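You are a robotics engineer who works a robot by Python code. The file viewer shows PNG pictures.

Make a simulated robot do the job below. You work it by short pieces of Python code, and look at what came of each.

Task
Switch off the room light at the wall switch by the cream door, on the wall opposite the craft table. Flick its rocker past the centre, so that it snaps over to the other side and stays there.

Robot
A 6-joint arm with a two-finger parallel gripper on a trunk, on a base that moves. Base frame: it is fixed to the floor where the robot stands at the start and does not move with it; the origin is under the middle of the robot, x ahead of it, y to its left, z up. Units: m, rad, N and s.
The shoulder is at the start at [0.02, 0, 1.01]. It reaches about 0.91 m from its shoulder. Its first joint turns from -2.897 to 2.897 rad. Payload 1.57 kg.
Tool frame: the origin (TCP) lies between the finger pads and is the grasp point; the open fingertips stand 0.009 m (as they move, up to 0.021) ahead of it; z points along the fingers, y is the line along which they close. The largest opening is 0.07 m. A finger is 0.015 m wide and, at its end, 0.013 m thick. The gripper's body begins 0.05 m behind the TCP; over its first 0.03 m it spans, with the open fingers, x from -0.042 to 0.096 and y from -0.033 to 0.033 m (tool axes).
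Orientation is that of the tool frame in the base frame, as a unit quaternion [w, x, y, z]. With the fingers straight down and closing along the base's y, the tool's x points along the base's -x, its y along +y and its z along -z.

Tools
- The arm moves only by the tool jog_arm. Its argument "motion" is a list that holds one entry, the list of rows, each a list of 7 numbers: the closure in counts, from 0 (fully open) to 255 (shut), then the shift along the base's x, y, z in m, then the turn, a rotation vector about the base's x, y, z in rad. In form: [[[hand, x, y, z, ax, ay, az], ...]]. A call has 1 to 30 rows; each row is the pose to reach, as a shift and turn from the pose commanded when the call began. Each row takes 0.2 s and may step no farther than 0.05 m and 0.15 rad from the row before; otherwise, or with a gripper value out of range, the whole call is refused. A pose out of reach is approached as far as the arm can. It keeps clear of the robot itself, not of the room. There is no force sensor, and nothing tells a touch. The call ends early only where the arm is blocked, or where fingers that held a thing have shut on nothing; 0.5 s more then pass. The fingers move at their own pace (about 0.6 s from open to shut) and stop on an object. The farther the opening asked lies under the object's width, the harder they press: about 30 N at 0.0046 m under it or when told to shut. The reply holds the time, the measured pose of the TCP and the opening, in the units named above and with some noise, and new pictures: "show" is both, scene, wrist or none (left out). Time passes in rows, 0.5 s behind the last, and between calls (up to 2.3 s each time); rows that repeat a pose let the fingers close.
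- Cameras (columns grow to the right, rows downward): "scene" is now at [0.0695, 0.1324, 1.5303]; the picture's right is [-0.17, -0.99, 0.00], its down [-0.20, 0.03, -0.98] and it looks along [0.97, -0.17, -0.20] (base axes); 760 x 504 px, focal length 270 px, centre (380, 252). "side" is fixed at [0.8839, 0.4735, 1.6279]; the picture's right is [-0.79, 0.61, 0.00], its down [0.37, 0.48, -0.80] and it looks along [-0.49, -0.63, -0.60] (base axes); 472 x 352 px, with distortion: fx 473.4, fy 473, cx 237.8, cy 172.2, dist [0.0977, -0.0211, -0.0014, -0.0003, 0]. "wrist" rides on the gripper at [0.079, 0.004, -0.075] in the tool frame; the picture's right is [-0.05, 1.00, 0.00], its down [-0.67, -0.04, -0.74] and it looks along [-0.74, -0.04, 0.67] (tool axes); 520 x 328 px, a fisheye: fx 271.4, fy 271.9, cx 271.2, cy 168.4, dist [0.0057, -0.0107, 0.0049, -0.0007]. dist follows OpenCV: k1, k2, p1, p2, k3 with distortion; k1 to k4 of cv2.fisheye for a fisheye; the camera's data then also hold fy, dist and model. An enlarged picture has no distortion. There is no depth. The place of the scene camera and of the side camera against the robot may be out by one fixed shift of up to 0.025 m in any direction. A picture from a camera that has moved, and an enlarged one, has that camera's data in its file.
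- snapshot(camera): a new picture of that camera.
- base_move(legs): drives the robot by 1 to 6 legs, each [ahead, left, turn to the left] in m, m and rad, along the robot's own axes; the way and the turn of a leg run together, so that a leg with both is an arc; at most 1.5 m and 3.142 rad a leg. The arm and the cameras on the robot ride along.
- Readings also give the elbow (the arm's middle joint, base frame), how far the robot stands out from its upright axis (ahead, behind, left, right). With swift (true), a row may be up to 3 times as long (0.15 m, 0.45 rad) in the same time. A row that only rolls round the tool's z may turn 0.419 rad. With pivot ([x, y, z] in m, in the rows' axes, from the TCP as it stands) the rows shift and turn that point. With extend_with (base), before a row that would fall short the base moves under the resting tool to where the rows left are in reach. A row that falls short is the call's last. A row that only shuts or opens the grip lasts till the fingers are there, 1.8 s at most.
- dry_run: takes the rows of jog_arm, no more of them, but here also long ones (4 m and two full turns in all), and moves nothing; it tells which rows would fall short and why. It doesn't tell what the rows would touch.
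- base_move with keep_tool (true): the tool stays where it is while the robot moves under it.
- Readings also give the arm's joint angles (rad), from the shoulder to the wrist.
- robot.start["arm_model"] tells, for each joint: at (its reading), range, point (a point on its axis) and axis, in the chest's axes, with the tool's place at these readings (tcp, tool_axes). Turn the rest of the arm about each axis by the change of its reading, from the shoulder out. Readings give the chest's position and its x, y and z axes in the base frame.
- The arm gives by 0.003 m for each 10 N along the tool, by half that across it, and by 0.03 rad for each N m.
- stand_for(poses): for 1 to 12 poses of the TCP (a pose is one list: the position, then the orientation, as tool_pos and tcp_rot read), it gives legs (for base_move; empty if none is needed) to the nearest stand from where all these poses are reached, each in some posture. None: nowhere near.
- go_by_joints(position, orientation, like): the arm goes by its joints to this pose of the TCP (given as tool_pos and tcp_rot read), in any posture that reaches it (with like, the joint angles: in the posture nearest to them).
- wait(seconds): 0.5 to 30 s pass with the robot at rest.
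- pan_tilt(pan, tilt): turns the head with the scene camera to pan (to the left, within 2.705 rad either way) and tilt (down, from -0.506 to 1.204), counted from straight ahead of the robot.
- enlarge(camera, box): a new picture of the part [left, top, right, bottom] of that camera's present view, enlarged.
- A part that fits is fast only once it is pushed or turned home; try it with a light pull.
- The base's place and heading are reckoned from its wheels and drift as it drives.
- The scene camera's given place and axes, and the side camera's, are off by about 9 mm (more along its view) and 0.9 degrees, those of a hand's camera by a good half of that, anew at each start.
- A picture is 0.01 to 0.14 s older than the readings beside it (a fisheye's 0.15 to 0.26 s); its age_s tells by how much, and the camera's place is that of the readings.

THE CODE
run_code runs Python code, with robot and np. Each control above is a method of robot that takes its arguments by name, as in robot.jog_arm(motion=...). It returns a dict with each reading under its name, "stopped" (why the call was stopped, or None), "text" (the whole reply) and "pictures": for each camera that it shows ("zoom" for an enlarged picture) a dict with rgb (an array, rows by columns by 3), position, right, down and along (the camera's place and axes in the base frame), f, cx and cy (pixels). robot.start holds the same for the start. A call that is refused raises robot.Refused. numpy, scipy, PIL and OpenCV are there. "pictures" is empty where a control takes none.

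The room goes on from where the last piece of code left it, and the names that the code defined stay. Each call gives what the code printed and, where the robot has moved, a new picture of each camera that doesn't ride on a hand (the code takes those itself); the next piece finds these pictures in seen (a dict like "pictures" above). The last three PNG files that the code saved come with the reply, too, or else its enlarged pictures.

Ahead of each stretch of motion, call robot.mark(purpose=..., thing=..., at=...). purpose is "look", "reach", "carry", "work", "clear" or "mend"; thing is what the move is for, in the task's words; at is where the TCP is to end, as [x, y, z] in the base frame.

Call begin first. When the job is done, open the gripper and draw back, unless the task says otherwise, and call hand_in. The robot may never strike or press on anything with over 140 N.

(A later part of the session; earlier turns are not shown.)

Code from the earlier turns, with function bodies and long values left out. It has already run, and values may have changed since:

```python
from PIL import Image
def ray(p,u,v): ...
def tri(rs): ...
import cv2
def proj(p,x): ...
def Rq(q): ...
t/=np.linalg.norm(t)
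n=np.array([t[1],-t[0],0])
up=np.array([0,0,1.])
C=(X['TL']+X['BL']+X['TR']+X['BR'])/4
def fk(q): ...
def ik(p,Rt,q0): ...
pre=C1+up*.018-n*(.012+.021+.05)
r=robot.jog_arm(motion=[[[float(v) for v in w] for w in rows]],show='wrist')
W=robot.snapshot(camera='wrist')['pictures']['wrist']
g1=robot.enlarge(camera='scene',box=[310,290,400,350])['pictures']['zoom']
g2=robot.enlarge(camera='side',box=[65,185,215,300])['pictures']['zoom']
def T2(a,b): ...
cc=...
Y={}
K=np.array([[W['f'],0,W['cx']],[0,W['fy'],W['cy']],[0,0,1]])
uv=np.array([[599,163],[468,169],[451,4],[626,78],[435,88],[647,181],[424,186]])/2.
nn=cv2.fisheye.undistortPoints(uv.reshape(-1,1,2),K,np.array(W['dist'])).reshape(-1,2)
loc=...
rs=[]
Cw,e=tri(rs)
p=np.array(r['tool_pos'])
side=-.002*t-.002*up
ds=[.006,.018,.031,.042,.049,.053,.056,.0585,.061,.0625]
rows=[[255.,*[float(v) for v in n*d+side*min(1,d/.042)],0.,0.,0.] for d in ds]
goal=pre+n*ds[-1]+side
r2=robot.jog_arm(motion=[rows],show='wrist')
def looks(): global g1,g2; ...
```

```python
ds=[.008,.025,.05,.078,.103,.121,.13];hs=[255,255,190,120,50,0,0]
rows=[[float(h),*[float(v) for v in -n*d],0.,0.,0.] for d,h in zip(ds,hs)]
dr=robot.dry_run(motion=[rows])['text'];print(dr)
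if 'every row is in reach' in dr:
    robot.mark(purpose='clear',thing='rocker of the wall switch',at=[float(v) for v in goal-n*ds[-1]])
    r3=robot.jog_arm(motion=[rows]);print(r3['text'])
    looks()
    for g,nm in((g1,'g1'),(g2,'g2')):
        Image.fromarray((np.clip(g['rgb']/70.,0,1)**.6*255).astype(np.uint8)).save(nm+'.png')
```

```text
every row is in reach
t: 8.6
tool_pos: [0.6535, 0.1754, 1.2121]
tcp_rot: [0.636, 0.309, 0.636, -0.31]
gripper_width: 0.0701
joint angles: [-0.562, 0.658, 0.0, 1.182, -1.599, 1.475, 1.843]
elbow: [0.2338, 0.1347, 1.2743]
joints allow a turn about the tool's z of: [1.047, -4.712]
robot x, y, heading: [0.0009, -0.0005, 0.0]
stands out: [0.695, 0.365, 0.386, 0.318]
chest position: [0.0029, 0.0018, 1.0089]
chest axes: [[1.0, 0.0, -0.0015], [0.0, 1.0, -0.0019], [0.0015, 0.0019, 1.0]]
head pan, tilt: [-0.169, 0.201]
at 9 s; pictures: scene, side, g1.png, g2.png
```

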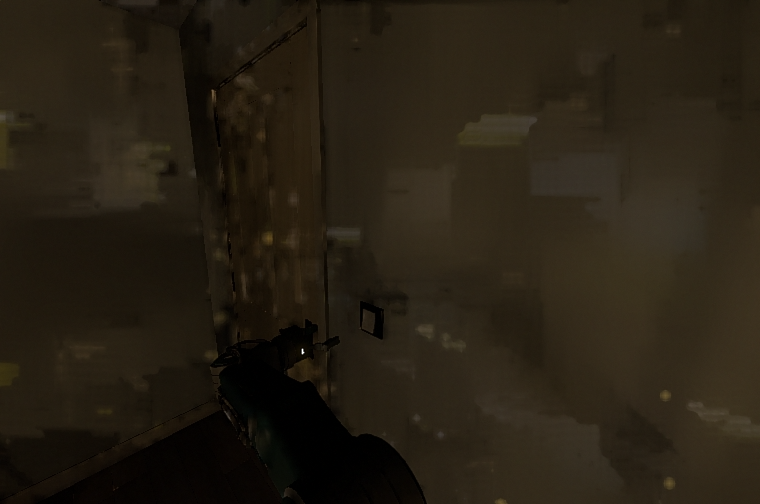

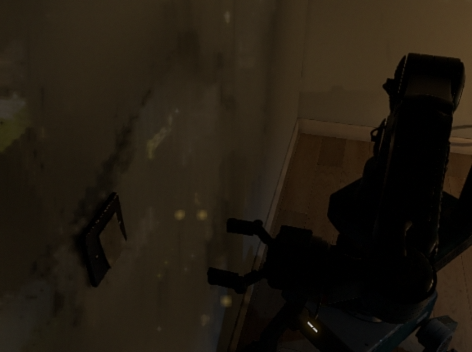

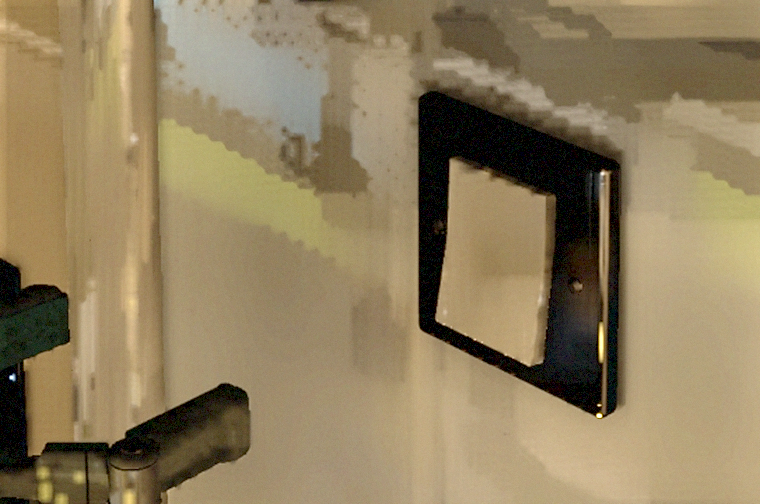

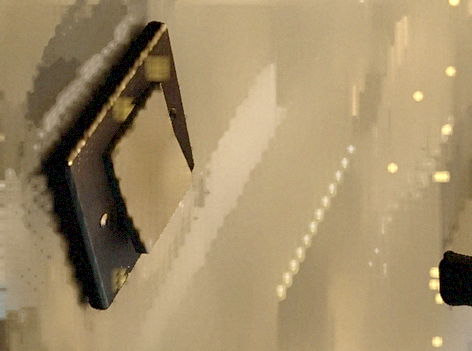

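Request:
hand_in()

```text
Handed in.
```

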